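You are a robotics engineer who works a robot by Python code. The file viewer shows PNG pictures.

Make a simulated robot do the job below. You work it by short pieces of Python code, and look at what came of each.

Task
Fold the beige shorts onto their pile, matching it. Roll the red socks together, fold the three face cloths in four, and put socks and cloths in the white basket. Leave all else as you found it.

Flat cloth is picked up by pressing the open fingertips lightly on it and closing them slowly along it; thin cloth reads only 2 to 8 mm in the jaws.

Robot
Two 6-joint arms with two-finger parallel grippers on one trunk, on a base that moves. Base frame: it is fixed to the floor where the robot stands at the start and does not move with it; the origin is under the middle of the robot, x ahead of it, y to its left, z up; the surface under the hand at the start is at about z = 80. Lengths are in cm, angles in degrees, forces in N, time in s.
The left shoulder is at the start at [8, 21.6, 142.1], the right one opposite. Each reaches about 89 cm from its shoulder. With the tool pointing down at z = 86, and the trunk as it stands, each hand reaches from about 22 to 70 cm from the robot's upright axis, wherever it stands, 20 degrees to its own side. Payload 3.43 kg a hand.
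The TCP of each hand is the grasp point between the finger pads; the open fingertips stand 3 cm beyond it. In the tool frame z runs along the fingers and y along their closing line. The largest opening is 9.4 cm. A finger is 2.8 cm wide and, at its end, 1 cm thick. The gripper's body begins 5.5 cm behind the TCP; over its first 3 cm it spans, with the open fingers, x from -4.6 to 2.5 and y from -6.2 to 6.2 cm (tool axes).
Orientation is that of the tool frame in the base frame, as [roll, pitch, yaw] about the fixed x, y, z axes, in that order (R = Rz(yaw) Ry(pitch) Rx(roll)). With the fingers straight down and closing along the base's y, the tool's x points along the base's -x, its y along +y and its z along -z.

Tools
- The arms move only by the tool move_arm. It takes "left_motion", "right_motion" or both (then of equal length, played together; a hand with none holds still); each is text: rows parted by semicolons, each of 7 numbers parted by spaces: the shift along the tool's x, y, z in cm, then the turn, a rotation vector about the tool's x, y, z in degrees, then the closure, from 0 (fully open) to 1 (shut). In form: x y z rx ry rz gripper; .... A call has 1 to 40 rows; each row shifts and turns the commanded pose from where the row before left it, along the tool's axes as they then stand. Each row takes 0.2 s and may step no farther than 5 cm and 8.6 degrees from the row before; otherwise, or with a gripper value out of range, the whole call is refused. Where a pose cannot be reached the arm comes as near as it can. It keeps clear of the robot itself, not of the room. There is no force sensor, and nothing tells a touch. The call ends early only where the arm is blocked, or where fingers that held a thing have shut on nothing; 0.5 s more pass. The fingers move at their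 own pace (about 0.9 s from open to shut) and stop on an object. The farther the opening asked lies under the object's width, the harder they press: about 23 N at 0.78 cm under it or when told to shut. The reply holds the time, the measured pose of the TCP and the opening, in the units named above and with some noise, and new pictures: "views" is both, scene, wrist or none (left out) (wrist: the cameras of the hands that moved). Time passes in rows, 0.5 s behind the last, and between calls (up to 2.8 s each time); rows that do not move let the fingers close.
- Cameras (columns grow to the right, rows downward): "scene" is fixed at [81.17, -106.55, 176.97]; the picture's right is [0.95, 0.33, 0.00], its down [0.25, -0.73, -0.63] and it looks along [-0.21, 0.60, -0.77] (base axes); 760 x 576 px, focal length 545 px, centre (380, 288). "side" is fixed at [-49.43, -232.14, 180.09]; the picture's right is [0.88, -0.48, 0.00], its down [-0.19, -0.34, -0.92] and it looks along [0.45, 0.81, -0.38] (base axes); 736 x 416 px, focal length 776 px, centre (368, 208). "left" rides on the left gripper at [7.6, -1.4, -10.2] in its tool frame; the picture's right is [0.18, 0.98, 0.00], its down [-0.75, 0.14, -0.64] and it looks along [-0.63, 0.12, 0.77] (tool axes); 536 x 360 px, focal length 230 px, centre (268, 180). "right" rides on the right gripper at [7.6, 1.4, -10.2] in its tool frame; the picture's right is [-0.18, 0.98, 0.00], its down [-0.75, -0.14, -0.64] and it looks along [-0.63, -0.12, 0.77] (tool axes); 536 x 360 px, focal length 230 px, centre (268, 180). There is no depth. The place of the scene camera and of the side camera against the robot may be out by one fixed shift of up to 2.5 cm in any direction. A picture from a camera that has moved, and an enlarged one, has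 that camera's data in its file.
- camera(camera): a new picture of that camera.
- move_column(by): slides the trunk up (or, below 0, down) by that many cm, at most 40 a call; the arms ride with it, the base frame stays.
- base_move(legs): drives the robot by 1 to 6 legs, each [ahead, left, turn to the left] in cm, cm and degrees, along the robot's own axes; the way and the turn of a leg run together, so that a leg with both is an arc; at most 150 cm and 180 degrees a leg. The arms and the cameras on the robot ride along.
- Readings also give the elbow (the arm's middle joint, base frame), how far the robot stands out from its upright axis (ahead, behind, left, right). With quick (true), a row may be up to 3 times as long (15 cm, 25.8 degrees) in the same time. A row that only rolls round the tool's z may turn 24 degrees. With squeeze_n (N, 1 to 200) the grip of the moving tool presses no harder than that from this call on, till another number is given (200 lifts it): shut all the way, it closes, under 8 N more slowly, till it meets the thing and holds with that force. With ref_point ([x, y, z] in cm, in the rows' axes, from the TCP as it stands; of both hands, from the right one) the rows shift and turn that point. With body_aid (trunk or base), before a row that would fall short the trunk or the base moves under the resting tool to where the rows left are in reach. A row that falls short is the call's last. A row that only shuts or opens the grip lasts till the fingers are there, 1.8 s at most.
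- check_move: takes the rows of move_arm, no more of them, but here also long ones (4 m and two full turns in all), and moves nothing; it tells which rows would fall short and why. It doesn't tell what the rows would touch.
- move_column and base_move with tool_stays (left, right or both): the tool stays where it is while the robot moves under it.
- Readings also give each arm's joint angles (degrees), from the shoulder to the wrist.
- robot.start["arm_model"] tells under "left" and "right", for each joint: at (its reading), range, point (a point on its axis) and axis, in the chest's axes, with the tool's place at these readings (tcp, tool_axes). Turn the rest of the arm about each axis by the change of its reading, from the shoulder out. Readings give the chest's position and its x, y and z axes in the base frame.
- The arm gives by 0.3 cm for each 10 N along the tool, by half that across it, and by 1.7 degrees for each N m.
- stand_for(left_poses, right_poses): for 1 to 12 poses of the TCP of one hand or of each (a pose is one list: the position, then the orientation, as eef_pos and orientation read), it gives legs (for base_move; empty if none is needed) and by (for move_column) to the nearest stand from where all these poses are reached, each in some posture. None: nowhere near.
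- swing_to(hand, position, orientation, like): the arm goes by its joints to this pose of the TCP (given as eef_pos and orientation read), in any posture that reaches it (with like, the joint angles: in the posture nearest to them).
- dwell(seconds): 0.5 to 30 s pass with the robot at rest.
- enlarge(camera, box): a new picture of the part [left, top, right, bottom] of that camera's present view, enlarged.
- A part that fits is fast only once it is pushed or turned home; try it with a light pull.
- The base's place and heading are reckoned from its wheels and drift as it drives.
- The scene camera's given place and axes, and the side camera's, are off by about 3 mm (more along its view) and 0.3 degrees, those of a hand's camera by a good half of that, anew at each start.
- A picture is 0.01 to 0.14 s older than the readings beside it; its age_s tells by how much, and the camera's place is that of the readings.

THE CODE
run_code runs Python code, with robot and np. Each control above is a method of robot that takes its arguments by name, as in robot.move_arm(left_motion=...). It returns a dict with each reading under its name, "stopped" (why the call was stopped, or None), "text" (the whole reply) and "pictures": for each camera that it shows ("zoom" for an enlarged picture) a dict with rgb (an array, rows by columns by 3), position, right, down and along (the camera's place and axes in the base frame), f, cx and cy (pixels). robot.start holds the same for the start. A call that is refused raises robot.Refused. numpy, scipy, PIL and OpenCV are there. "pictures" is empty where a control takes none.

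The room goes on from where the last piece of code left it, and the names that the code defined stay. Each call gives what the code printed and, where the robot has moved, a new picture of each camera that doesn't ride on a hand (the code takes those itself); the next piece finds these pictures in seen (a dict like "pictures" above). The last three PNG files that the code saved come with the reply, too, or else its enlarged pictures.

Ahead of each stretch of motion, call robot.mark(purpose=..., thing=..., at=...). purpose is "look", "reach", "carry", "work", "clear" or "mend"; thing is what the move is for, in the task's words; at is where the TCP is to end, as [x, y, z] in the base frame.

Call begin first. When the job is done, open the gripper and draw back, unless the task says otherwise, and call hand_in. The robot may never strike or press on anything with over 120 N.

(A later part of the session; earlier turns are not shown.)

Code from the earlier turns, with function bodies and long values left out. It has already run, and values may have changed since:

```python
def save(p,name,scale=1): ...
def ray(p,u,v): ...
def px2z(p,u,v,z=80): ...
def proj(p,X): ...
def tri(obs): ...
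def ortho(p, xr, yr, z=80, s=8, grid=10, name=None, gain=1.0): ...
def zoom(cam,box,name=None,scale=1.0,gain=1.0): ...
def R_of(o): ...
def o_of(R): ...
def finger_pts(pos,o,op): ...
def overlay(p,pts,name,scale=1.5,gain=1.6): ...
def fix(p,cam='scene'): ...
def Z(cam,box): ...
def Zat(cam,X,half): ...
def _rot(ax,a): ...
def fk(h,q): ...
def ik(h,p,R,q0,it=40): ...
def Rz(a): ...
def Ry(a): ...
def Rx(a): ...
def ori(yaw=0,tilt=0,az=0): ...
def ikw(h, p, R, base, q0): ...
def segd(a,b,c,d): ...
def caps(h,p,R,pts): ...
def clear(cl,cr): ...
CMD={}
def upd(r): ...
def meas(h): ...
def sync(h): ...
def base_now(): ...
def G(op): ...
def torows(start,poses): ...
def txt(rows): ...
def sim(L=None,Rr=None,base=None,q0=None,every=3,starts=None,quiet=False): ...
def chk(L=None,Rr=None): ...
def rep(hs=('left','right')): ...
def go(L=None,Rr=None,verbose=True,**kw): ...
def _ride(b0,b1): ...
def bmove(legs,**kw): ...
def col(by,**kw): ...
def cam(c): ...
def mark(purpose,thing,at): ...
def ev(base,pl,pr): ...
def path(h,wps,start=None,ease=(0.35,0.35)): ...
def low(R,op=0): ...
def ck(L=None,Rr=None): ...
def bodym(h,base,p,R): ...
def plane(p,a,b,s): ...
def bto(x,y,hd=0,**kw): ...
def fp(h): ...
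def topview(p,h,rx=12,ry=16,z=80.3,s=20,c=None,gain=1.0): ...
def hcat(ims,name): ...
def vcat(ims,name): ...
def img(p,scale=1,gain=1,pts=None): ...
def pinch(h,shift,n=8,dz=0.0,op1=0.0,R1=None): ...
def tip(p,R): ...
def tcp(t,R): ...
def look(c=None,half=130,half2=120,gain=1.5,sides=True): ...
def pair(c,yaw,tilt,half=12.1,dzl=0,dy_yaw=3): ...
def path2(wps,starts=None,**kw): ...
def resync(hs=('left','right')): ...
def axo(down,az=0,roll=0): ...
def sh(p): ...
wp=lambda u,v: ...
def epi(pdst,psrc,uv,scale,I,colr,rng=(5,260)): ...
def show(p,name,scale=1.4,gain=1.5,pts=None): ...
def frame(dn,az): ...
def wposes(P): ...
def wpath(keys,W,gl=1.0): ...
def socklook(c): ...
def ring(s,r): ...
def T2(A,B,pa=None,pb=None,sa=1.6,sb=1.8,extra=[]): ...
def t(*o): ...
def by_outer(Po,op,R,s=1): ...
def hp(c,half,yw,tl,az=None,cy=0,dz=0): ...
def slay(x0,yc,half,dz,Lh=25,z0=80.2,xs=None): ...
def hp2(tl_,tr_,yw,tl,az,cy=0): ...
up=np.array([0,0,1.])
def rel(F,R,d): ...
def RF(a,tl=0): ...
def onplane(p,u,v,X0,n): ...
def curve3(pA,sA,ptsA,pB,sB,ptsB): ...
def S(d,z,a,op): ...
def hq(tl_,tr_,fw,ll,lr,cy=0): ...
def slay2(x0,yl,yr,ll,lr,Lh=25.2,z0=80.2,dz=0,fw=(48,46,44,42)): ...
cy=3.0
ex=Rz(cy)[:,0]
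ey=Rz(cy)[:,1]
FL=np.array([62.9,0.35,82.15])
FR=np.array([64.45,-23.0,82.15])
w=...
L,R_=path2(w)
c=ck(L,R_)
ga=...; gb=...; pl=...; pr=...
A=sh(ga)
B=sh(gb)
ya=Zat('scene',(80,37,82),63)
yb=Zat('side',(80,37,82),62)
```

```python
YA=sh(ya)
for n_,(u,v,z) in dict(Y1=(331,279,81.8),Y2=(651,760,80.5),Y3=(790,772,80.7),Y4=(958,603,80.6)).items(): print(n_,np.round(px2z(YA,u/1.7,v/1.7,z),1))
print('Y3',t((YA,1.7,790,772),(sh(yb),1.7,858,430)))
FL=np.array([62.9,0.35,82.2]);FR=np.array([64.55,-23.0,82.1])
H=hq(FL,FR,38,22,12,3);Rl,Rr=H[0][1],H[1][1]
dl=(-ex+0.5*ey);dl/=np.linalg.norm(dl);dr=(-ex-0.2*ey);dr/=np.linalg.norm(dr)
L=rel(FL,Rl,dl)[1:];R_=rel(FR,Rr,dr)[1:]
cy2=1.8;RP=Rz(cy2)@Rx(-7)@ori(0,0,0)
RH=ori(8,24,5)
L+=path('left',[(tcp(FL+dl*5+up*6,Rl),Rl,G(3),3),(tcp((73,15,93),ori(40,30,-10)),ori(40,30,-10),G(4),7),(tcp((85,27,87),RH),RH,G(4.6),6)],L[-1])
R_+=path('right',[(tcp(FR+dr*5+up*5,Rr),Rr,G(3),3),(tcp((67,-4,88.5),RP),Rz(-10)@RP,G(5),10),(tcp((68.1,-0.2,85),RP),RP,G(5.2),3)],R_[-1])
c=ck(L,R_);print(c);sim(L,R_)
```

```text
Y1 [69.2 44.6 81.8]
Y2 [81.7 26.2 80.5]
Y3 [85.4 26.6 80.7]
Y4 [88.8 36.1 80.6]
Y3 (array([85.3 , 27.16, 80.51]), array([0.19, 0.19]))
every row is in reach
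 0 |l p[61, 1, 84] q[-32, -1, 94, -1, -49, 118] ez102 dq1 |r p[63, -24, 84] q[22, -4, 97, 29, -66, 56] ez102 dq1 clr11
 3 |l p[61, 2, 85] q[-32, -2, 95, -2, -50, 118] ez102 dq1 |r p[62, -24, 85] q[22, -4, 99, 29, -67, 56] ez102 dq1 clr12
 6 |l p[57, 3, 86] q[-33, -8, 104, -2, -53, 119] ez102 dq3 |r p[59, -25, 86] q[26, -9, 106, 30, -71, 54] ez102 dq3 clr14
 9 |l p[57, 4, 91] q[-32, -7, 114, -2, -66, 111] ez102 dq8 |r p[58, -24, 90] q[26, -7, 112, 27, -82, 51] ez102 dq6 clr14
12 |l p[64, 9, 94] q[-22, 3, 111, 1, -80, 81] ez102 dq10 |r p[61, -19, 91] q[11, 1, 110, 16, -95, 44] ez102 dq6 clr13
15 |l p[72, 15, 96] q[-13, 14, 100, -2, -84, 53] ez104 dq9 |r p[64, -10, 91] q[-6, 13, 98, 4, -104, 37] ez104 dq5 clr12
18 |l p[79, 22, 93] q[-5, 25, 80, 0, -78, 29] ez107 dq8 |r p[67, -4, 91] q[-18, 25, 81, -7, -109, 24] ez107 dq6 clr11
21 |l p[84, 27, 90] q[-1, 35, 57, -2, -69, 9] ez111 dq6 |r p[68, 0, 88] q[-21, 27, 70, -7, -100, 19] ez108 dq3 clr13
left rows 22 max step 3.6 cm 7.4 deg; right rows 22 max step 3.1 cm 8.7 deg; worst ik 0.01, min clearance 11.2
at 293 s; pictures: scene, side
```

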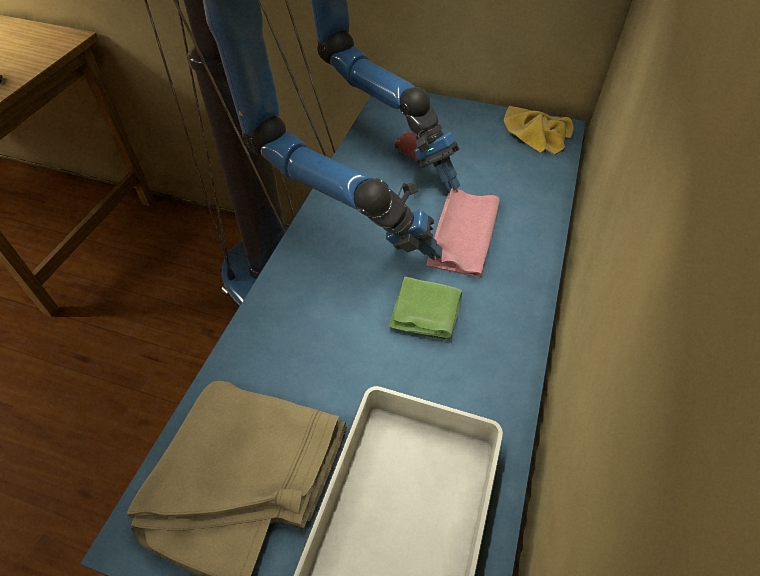

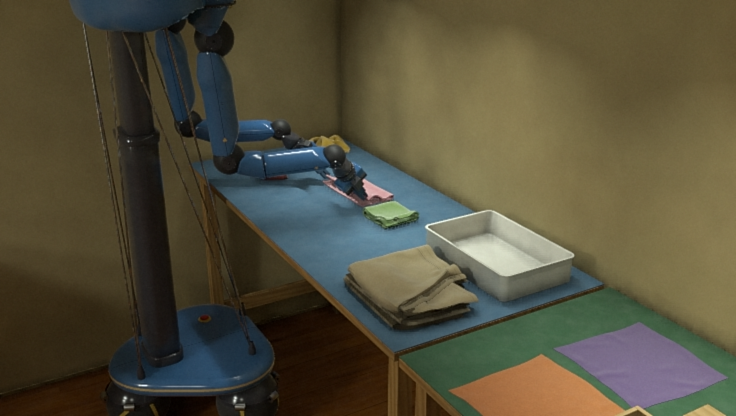

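```python
L=L[:6];R_=R_[:6]
L+=path('left',[(tcp(FL+dl*5+up*6,Rl),Rl,G(3),3),(tcp((73,15,93),ori(40,30,-10)),ori(40,30,-10),G(4),8),(tcp((85,27,87),RH),RH,G(4.6),6)],L[-1])
R_+=path('right',[(tcp(FR+dr*5+up*5,Rr),Rr,G(3),3),(tcp((67,-4,88.5),RP),Rz(-12)@RP,G(5),11),(tcp((68.1,-0.2,85),RP),RP,G(5.2),3)],R_[-1])
c=ck(L,R_);print(c);sim(L,R_,every=100)
if 'every row' in c:
    mark('work','pink face cloth',R_[0][0])
    go(L[:6],R_[:6])
    mark('reach','pink face cloth',R_[-1][0])
    go(L[6:],R_[6:])
    pl=cam('left');pr=cam('right')
    hcat([img(pl,1.5,1.3),img(pr,1.5,1.3)],'c.png')
    ga,gb=look((68,-11,82),90,62)
```

```text
every row is in reach
 0 |l p[61, 1, 84] q[-32, -1, 94, -1, -49, 118] ez102 dq1 |r p[63, -24, 84] q[22, -4, 97, 29, -66, 56] ez102 dq1 clr11
22 |l p[84, 27, 90] q[-1, 35, 57, -2, -69, 9] ez111 dq6 |r p[68, 0, 88] q[-21, 27, 70, -7, -100, 19] ez108 dq3 clr13
left rows 23 max step 3.7 cm 6.5 deg; right rows 23 max step 2.8 cm 7.7 deg; worst ik 0.01, min clearance 11.0
left at [57.93  2.85 85.04] meas-cmd [0.1  0.03 0.05] ang 0.2 open 2.2 q [-32.8, -7.0, 0.0, 100.7, -2.1, -50.7, 118.6]
right at [ 59.42 -24.64  84.96] meas-cmd [ 0.13 -0.03 -0.05] ang 0.1 open 2.23 q [25.7, -8.0, 0.0, 102.9, 30.4, -68.8, 52.8]
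t 294.9 base [11.76, 5.34, 0.0] chest [11.71, 5.22, 138.14]
left at [83.92 26.96 89.77] meas-cmd [0.14 0.07 0.03] ang 0.1 open 4.49 q [-0.7, 35.6, 0.0, 57.0, -2.4, -68.7, 8.9]
right at [68.13  0.18 87.88] meas-cmd [ 0.04  0.01 -0.1 ] ang 0.3 open 5.07 q [-21.4, 27.5, 0.0, 70.1, -6.9, -100.1, 18.8]
t 298.8 base [11.77, 5.34, 0.0] chest [11.69, 5.26, 138.14]
at 299 s; pictures: scene, side, c.png, a.png, b.png
```

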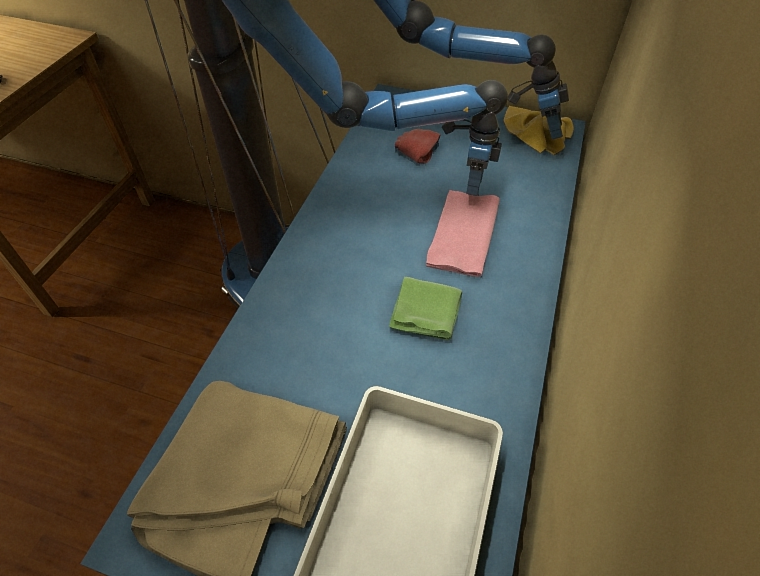

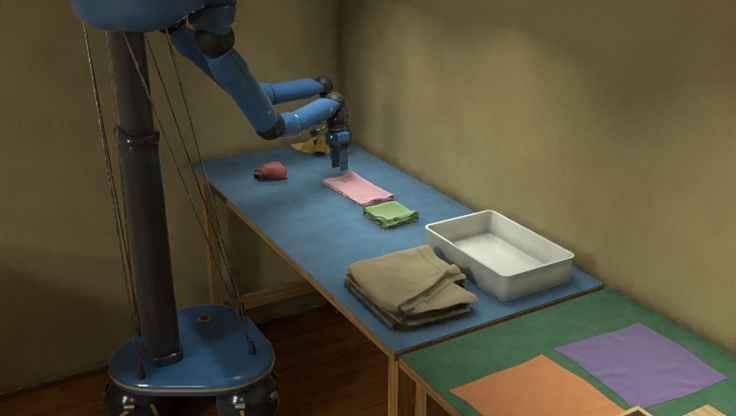

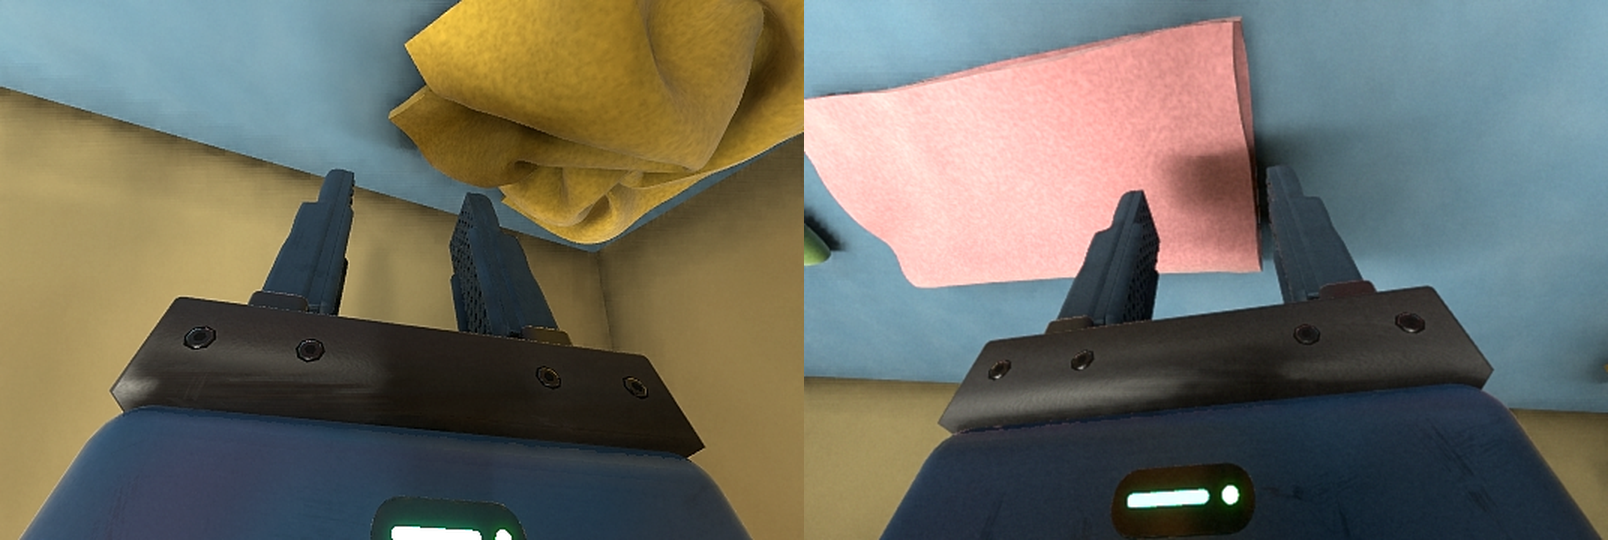

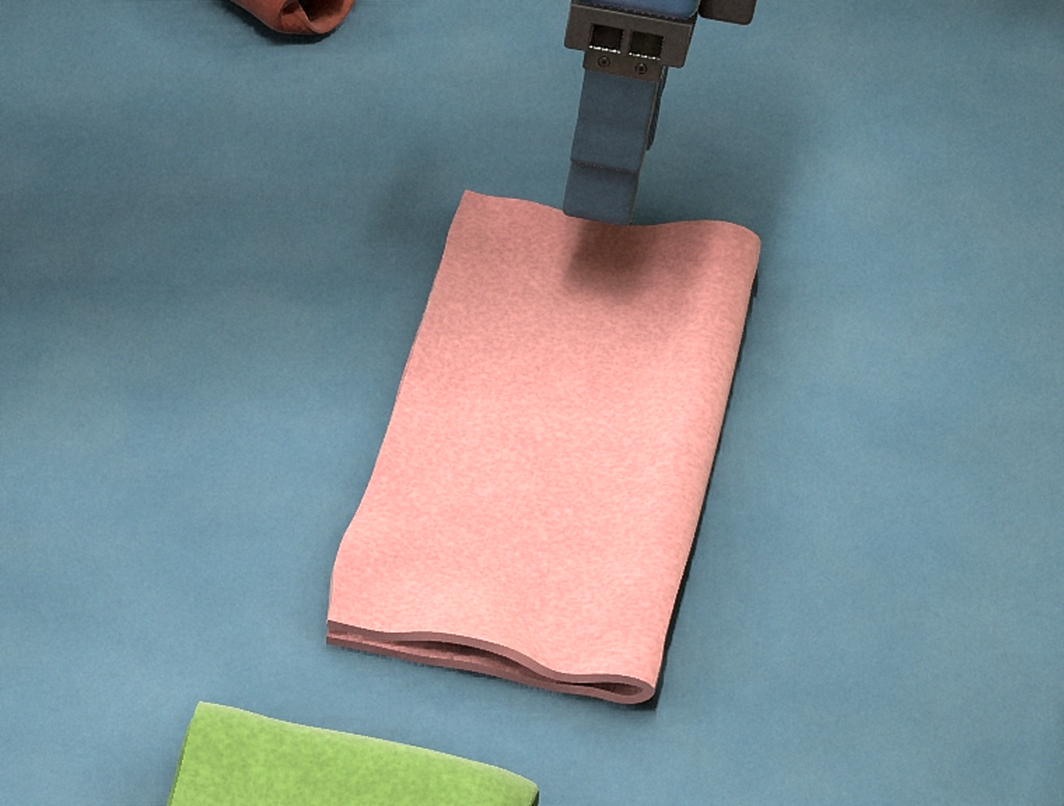

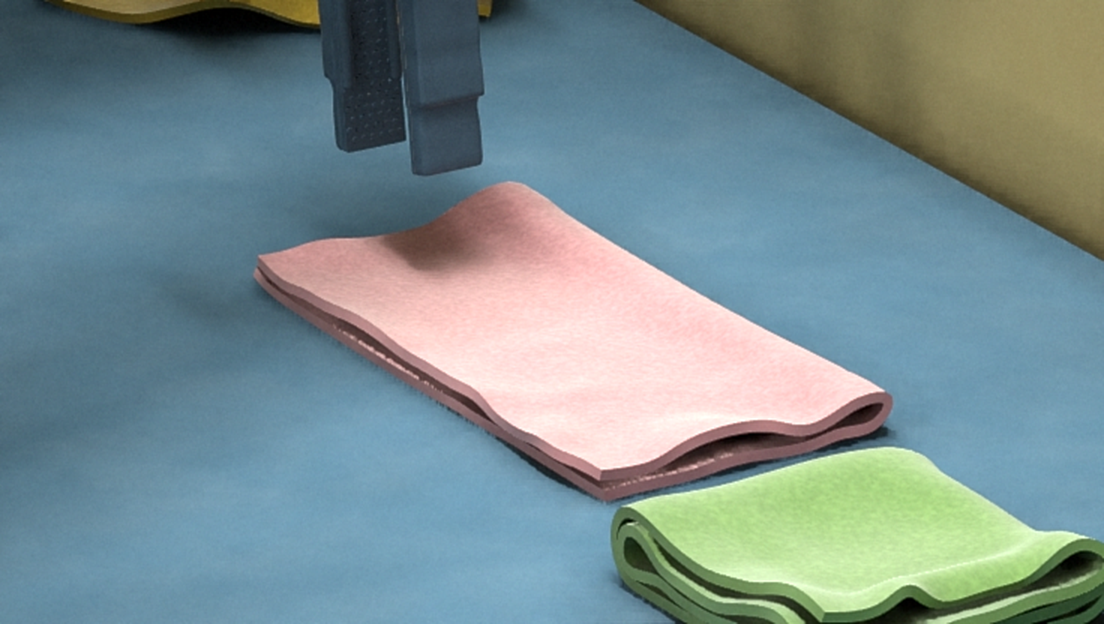

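```python
print('left edge',[np.round(px2z(pr,(u-804)/1.5,v/1.5,z),2) for u,v,z in ((1241,17,80.8),(1251,100,80.5),(1253,180,81),(1259,271,81.6))])
Y3,r=t((YA,1.7,790,772),(pl,1.5,389,117));print('Y3',Y3,r)
Y2,r=t((YA,1.7,651,760),(pl,1.5,405,45));print('Y2',Y2,r)
print('Y3 right edge',t((YA,1.7,900,690),(pl,1.5,440,170)))
topview(pl,'left',8,10,80.8,36,c=np.array([84,30,0])).save('a.png')
```

```text
left edge [array([61.79,  1.76, 80.8 ]), array([64.99,  1.92, 80.5 ]), array([68.75,  1.77, 81.  ]), array([74.55,  1.76, 81.6 ])]
Y3 [85.35 25.92 81.19] [0.01 0.01]
Y2 [81.73 25.6  80.95] [0.06 0.06]
Y3 right edge (array([87.61, 29.77, 81.62]), array([0.14, 0.14]))
at 299 s; pictures: a.png
```

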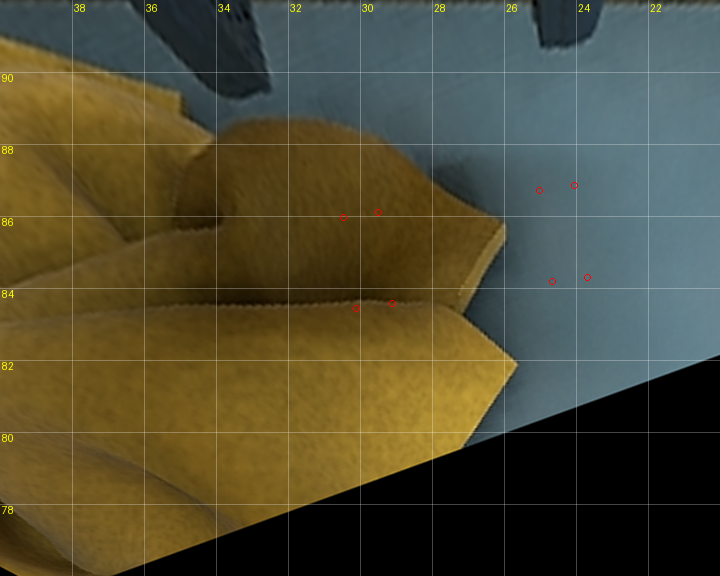

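```python
RY=ori(5,21,5)
tp=np.array([68.1,0.1,80.33])
L=path('left',[(tcp((85.4,27.4,80.55),RY),RY,G(4.6),5)])
R_=path('right',[(tcp(tp,RP),RP,G(5.2),5)])
c=ck(L,R_);print(c)
if 'every row' in c:
    mark('reach','pink face cloth',R_[-1][0])
    go(L,R_)
    ey=Rz(cy2)[:,1];ex=Rz(cy2)[:,0]
    pl=cam('left');pr=cam('right')
    show(pl,'a.png',2,1.3);show(pr,'b.png',2,1.2)
    ga=Zat('scene',(84,29,82),63);show(ga,'c.png',1.4,1.6)
```

```text
every row is in reach
left at [84.43 27.24 83.56] meas-cmd [ 0.1  -0.07  0.21] ang 0.4 open 4.51 q [-0.4, 44.5, 0.0, 29.6, -2.8, -53.2, 6.4]
right at [68.05  0.41 83.46] meas-cmd [-0.04 -0.06  0.15] ang 0.4 open 5.05 q [-21.7, 28.2, 0.0, 60.9, -6.7, -91.5, 19.6]
t 300.4 base [11.76, 5.33, 0.0] chest [11.52, 5.23, 138.15]
at 300 s; pictures: scene, side, a.png, b.png, c.png
```

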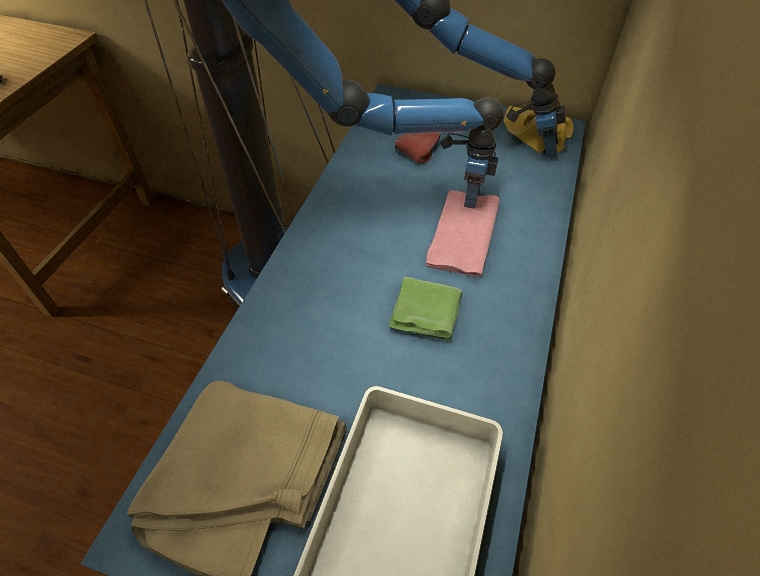

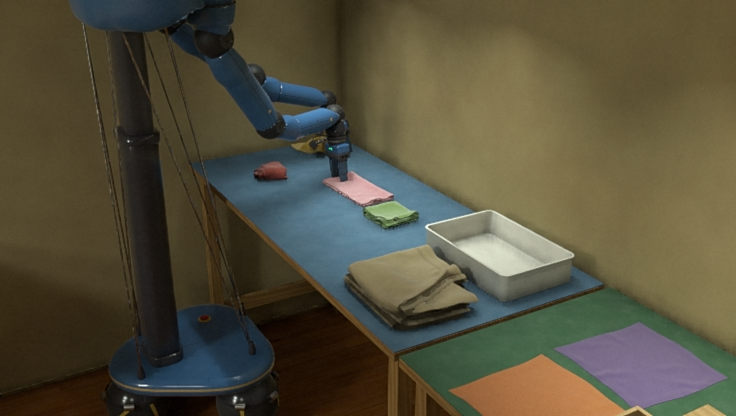

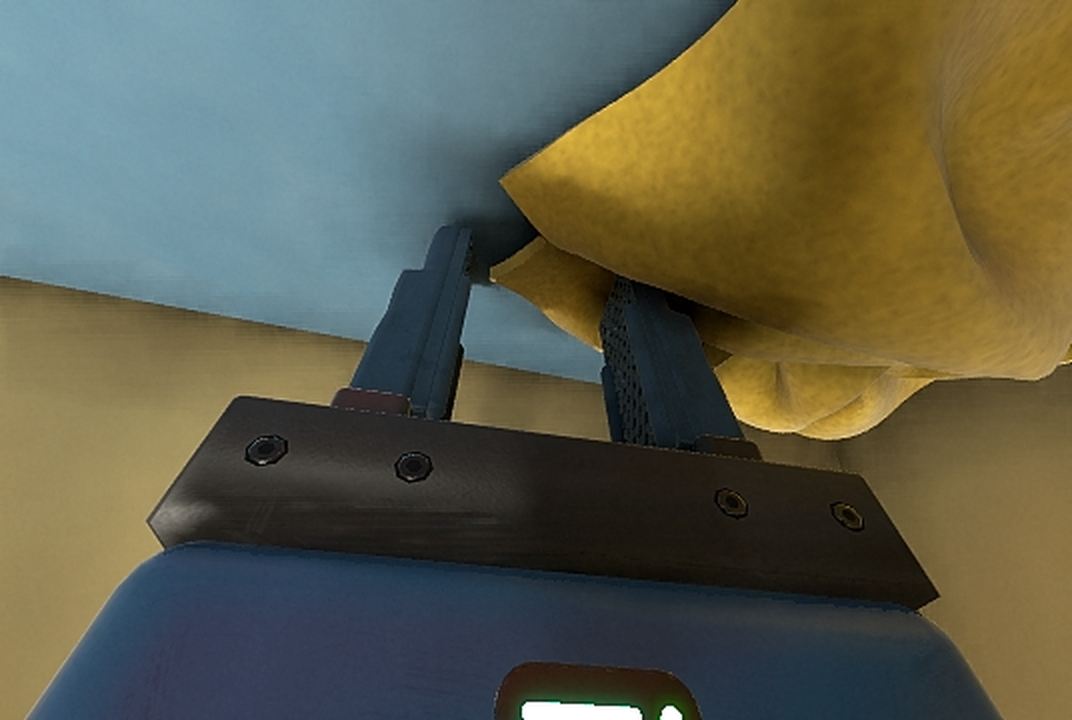

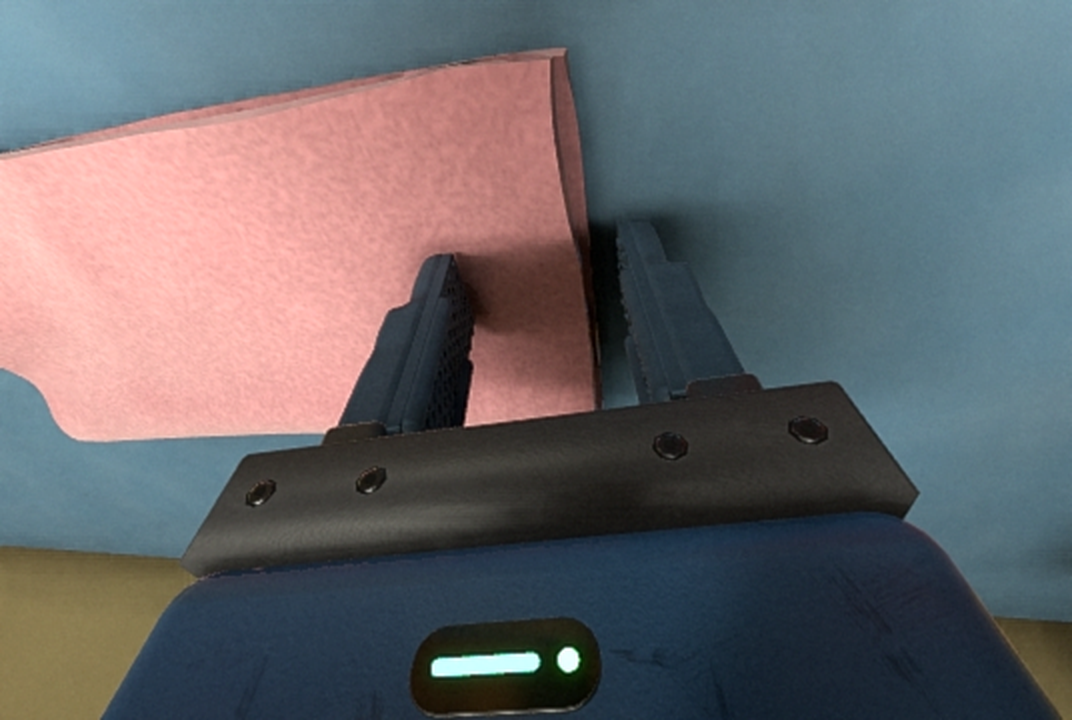

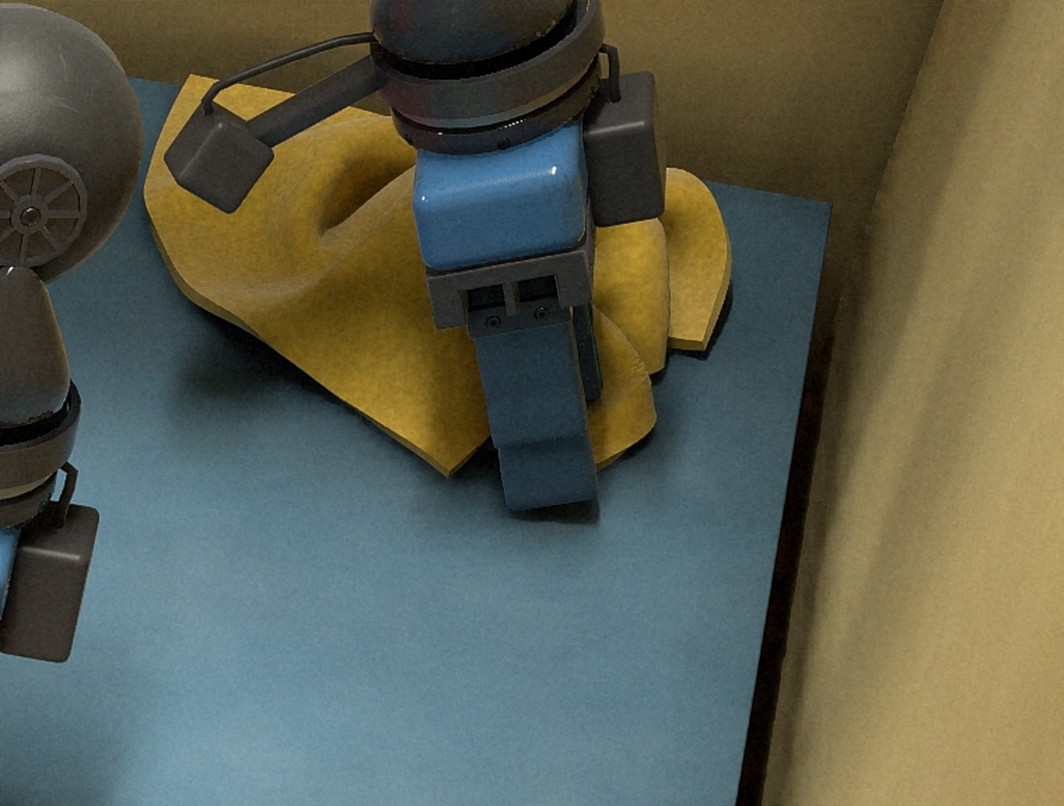

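```python
mark('work','pink face cloth',CMD['right'][0]-2.0*ey)
go(pinch('left',(-0.15,1.8,0),8,dz=0.1),pinch('right',-2.0*ey,8,dz=0.0))
pl=cam('left');pr=cam('right')
hcat([img(pl,1.5,1.3),img(pr,1.5,1.3)],'c.png')
ga,gb=look((68,-11,82),90,62)
```

```text
left at [84.21 29.13 83.64] meas-cmd [0.03 0.02 0.19] ang 0.2 open 0.29 q [1.5, 43.4, 0.0, 31.9, -1.7, -54.3, 4.0]
right at [68.24 -1.42 83.69] meas-cmd [0.09 0.11 0.38] ang 0.4 open 0.84 q [-19.6, 26.9, 0.0, 63.5, -6.7, -92.2, 17.5]
t 303.1 base [11.77, 5.34, 0.0] chest [11.52, 5.28, 138.14]
at 303 s; pictures: scene, side, c.png, a.png, b.png
```

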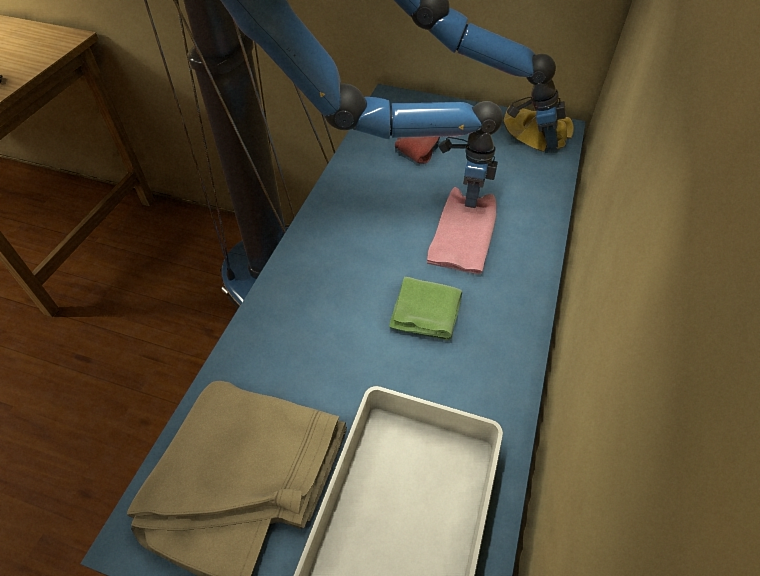

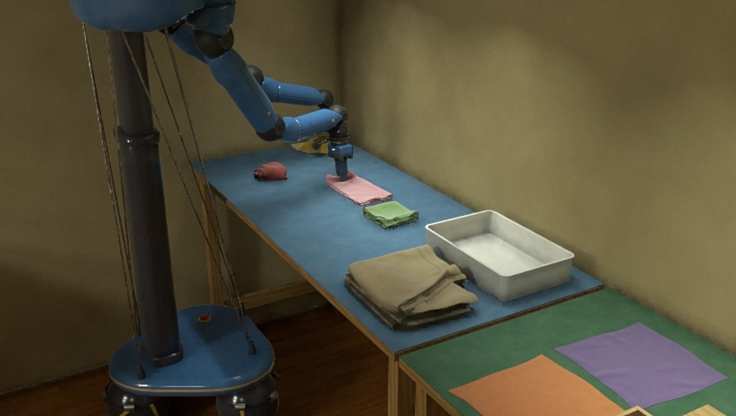

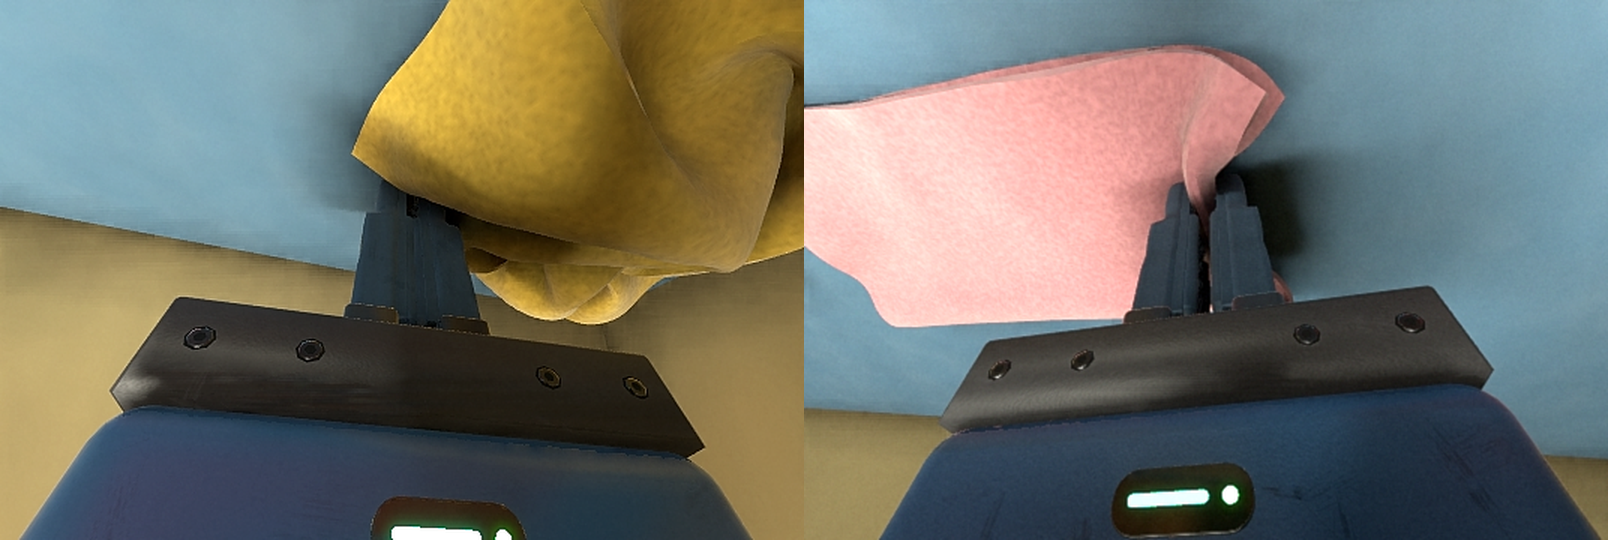

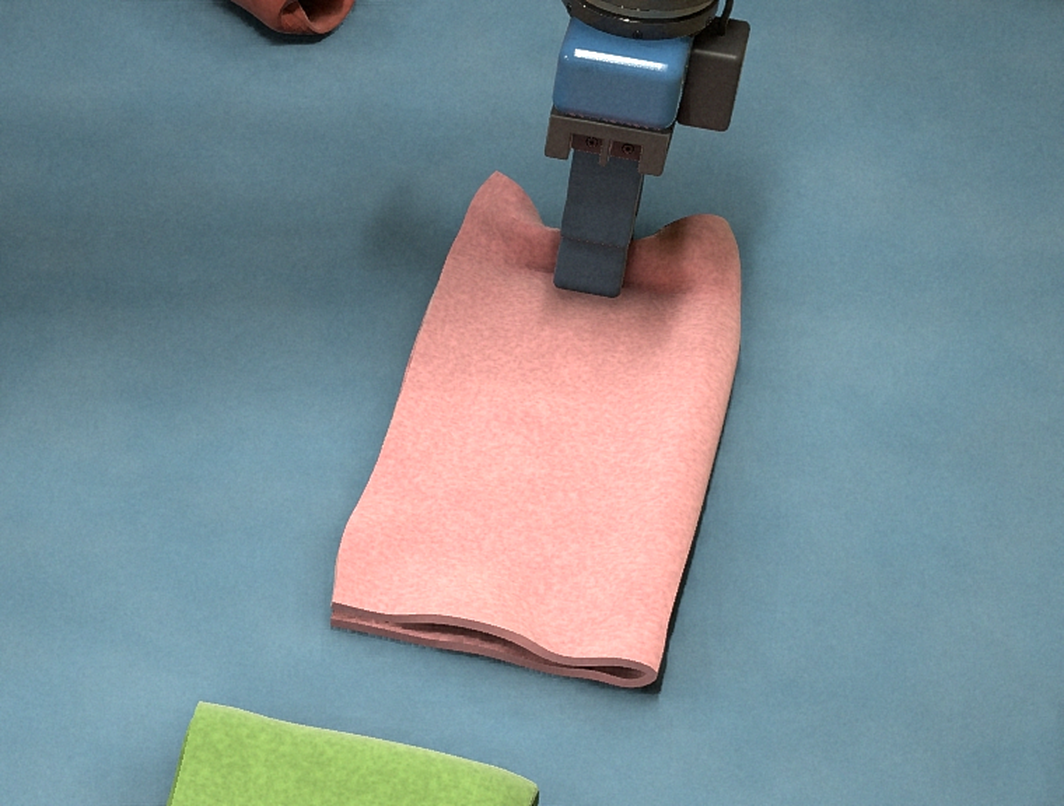

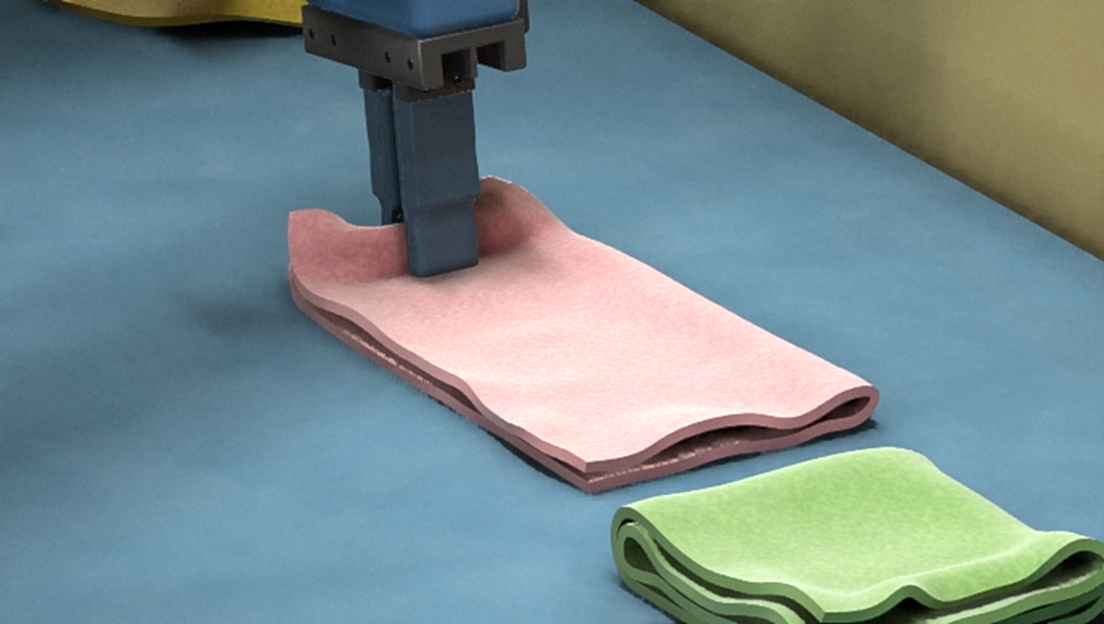

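```python
B=sh(gb)
print(px2z(B,591/1.5,484/1.5,80.5),px2z(B,880/1.5,395/1.5,81.45))
t0=tip(*CMD['right'][:2]);print(t0)
cy2=2.7;ey=Rz(cy2)[:,1];ex=Rz(cy2)[:,0]
def RF(a,tl=0): return Rz(cy2-0.5)@Rx(a)@ori(0,tl,0)
R_=path('right',[(tcp(t0-1.2*ey+up*4,RF(-3)),RF(-3),1,3),(tcp(t0-5*ey+up*8.3,RF(8)),RF(8),1,3),(tcp(t0-10*ey+up*9.3,RF(20)),RF(20),1,3),(tcp(t0-14.3*ey+up*7.3,RF(31)),RF(31),1,3),(tcp(t0-18.2*ey+up*3.0,RF(45)),RF(45),1,5)])
Ra=axo(55,-3,-25);Rb=axo(38,-25,-88)
L=path('left',[(tcp((81,26,94),Ra),Ra,1,6),(tcp((68,16,119),Rb),Rb,1,11)],ease=(0.35,0.15))
c=ck(L,R_);print(c);sim(L,R_)
```

```text
[ 62.59701238 -24.16552171  80.5       ] [ 75.39761641 -23.67280941  81.45      ]
[68.16282152 -1.89901312 80.33      ]
every row is in reach
 0 |l p[84, 29, 85] q[2, 39, 42, 0, -58, 6] ez112 dq11 |r p[68, -2, 84] q[-19, 26, 65, -5, -93, 17] ez107 dq2 clr18
 3 |l p[81, 27, 91] q[1, 27, 73, 2, -70, 15] ez107 dq9 |r p[68, -4, 89] q[-14, 24, 77, 1, -101, 12] ez107 dq4 clr19
 6 |l p[78, 25, 99] q[0, 21, 94, 4, -79, 26] ez106 dq6 |r p[68, -9, 92] q[-3, 23, 84, 13, -106, 5] ez106 dq4 clr23
 9 |l p[74, 22, 107] q[-1, 19, 111, 9, -92, 41] ez105 dq6 |r p[69, -15, 92] q[8, 24, 80, 24, -107, -3] ez107 dq4 clr30
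12 |l p[69, 19, 115] q[-4, 20, 126, 12, -103, 59] ez105 dq6 |r p[69, -19, 89] q[16, 27, 67, 33, -103, -13] ez108 dq5 clr30
15 |l p[66, 17, 120] q[-6, 21, 135, 15, -108, 76] ez106 dq5 |r p[69, -22, 86] q[21, 33, 48, 39, -98, -23] ez110 dq7 clr30
16 |l p[66, 17, 121] q[-6, 21, 137, 16, -106, 80] ez106 dq5 |r p[69, -22, 85] q[22, 35, 41, 40, -97, -27] ez111 dq7 clr30
left rows 17 max step 3.4 cm 4.7 deg; right rows 17 max step 2.3 cm 4.0 deg; worst ik 0.00, min clearance 17.7
at 303 s; pictures: scene, side
```

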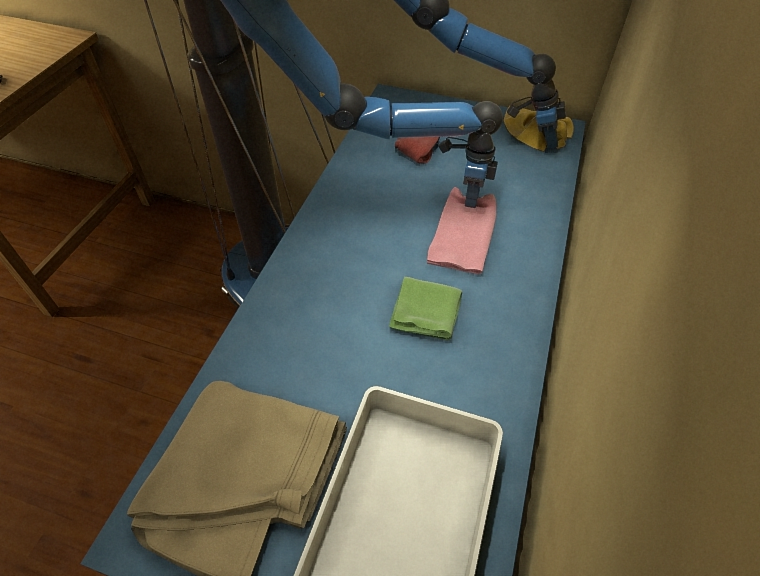

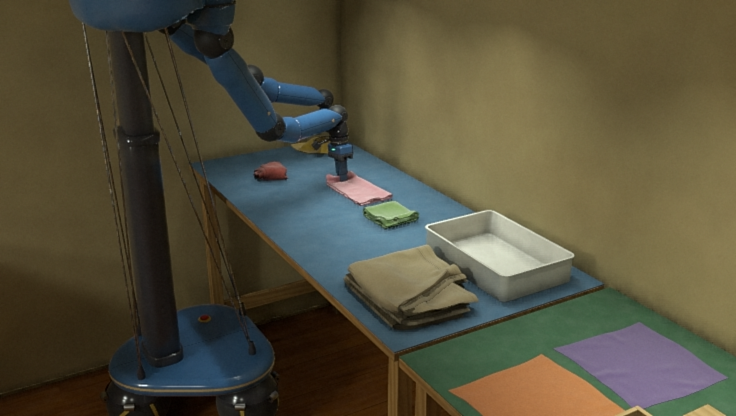

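```python
mark('work','pink face cloth',R_[-1][0])
go(L,R_)
pl=cam('left');pr=cam('right')
hcat([img(pl,1.5,1.3),img(pr,1.5,1.3)],'c.png')
ga,gb=look((69,-17,83),70,62)
```

```text
left at [ 65.87  17.02 120.86] meas-cmd [0.01 0.02 0.01] ang 0.2 open 0.28 q [-5.3, 20.6, 0.0, 137.0, 16.3, -106.6, 80.3]
right at [ 69.14 -22.2   85.45] meas-cmd [ 0.04 -0.   -0.  ] ang 0.3 open 0.78 q [22.2, 35.2, 0.0, 42.1, 40.3, -97.4, -26.4]
t 306.9 base [11.77, 5.34, 0.0] chest [11.65, 5.23, 138.14]
at 308 s; pictures: scene, side, c.png, a.png, b.png
```

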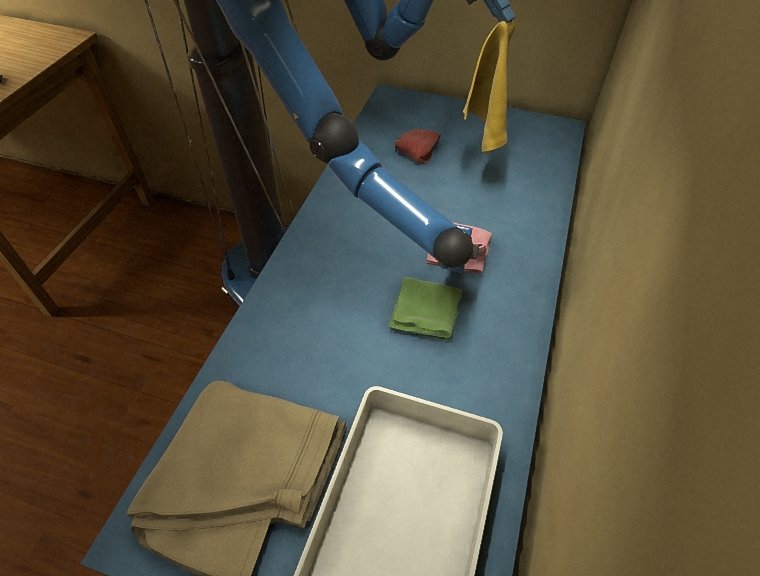

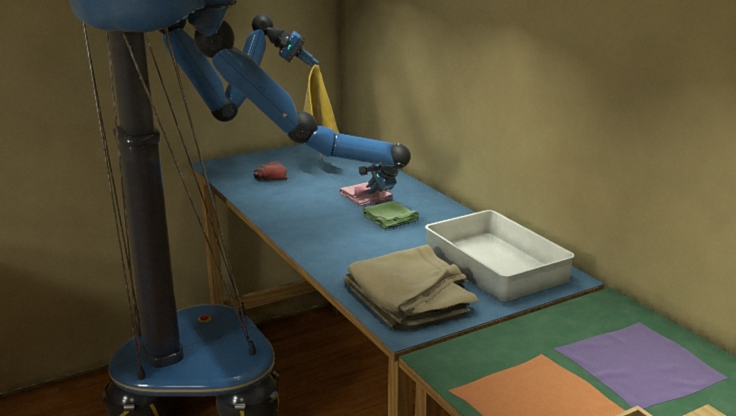

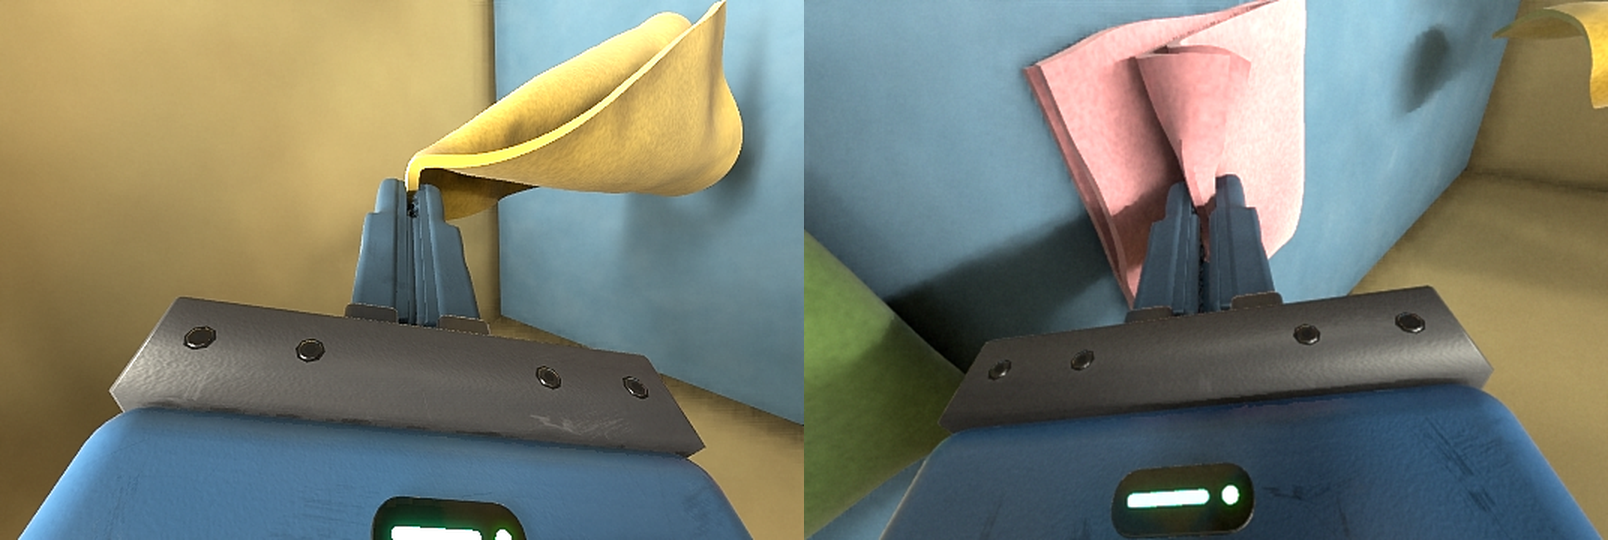

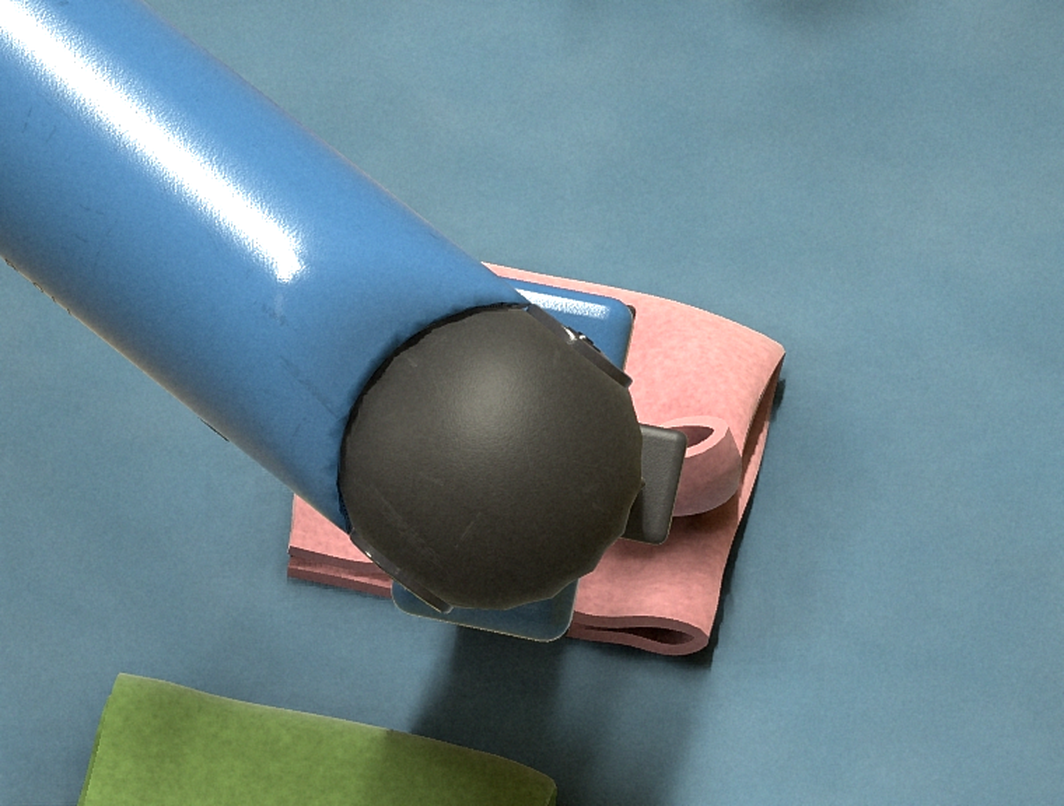

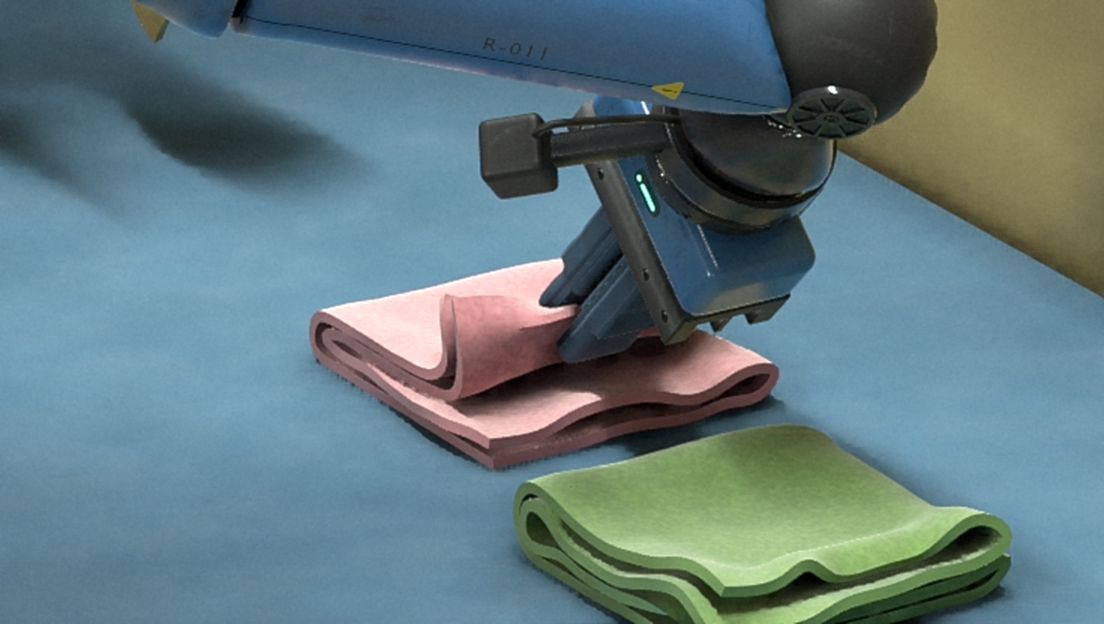

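```python
B=sh(gb)
X0=(62.6,-24.2,80.5)
outer=[(492,468),(400,415),(320,362),(309,335),(318,313),(360,333),(400,355),(432,374),(443,360),(442,298)]
P=np.array([onplane(B,u/1.5,v/1.5,X0,ex) for u,v in outer]);print(np.round(P,1),np.cumsum(np.linalg.norm(np.diff(P,axis=0),axis=1)))
pl=cam('left');pr=cam('right');hcat([img(pl,1.5,1.3),img(pr,1.5,1.3)],'c.png')
ga,gb=look((66,14,101),105,90)
```

```text
[[ 62.6 -24.   80.1]
 [ 62.3 -17.1  79.9]
 [ 62.  -10.9  80. ]
 [ 61.9 -10.1  80.9]
 [ 62.  -10.8  82. ]
 [ 62.1 -14.1  82.3]
 [ 62.3 -17.2  82.4]
 [ 62.4 -19.6  82.4]
 [ 62.4 -20.4  83.3]
 [ 62.4 -20.4  85.8]] [ 6.90163566 13.13674825 14.34506549 15.73913001 19.05021563 22.13306872
 24.55605881 25.75262611 28.26806359]
at 313 s; pictures: c.png, a.png, b.png
```

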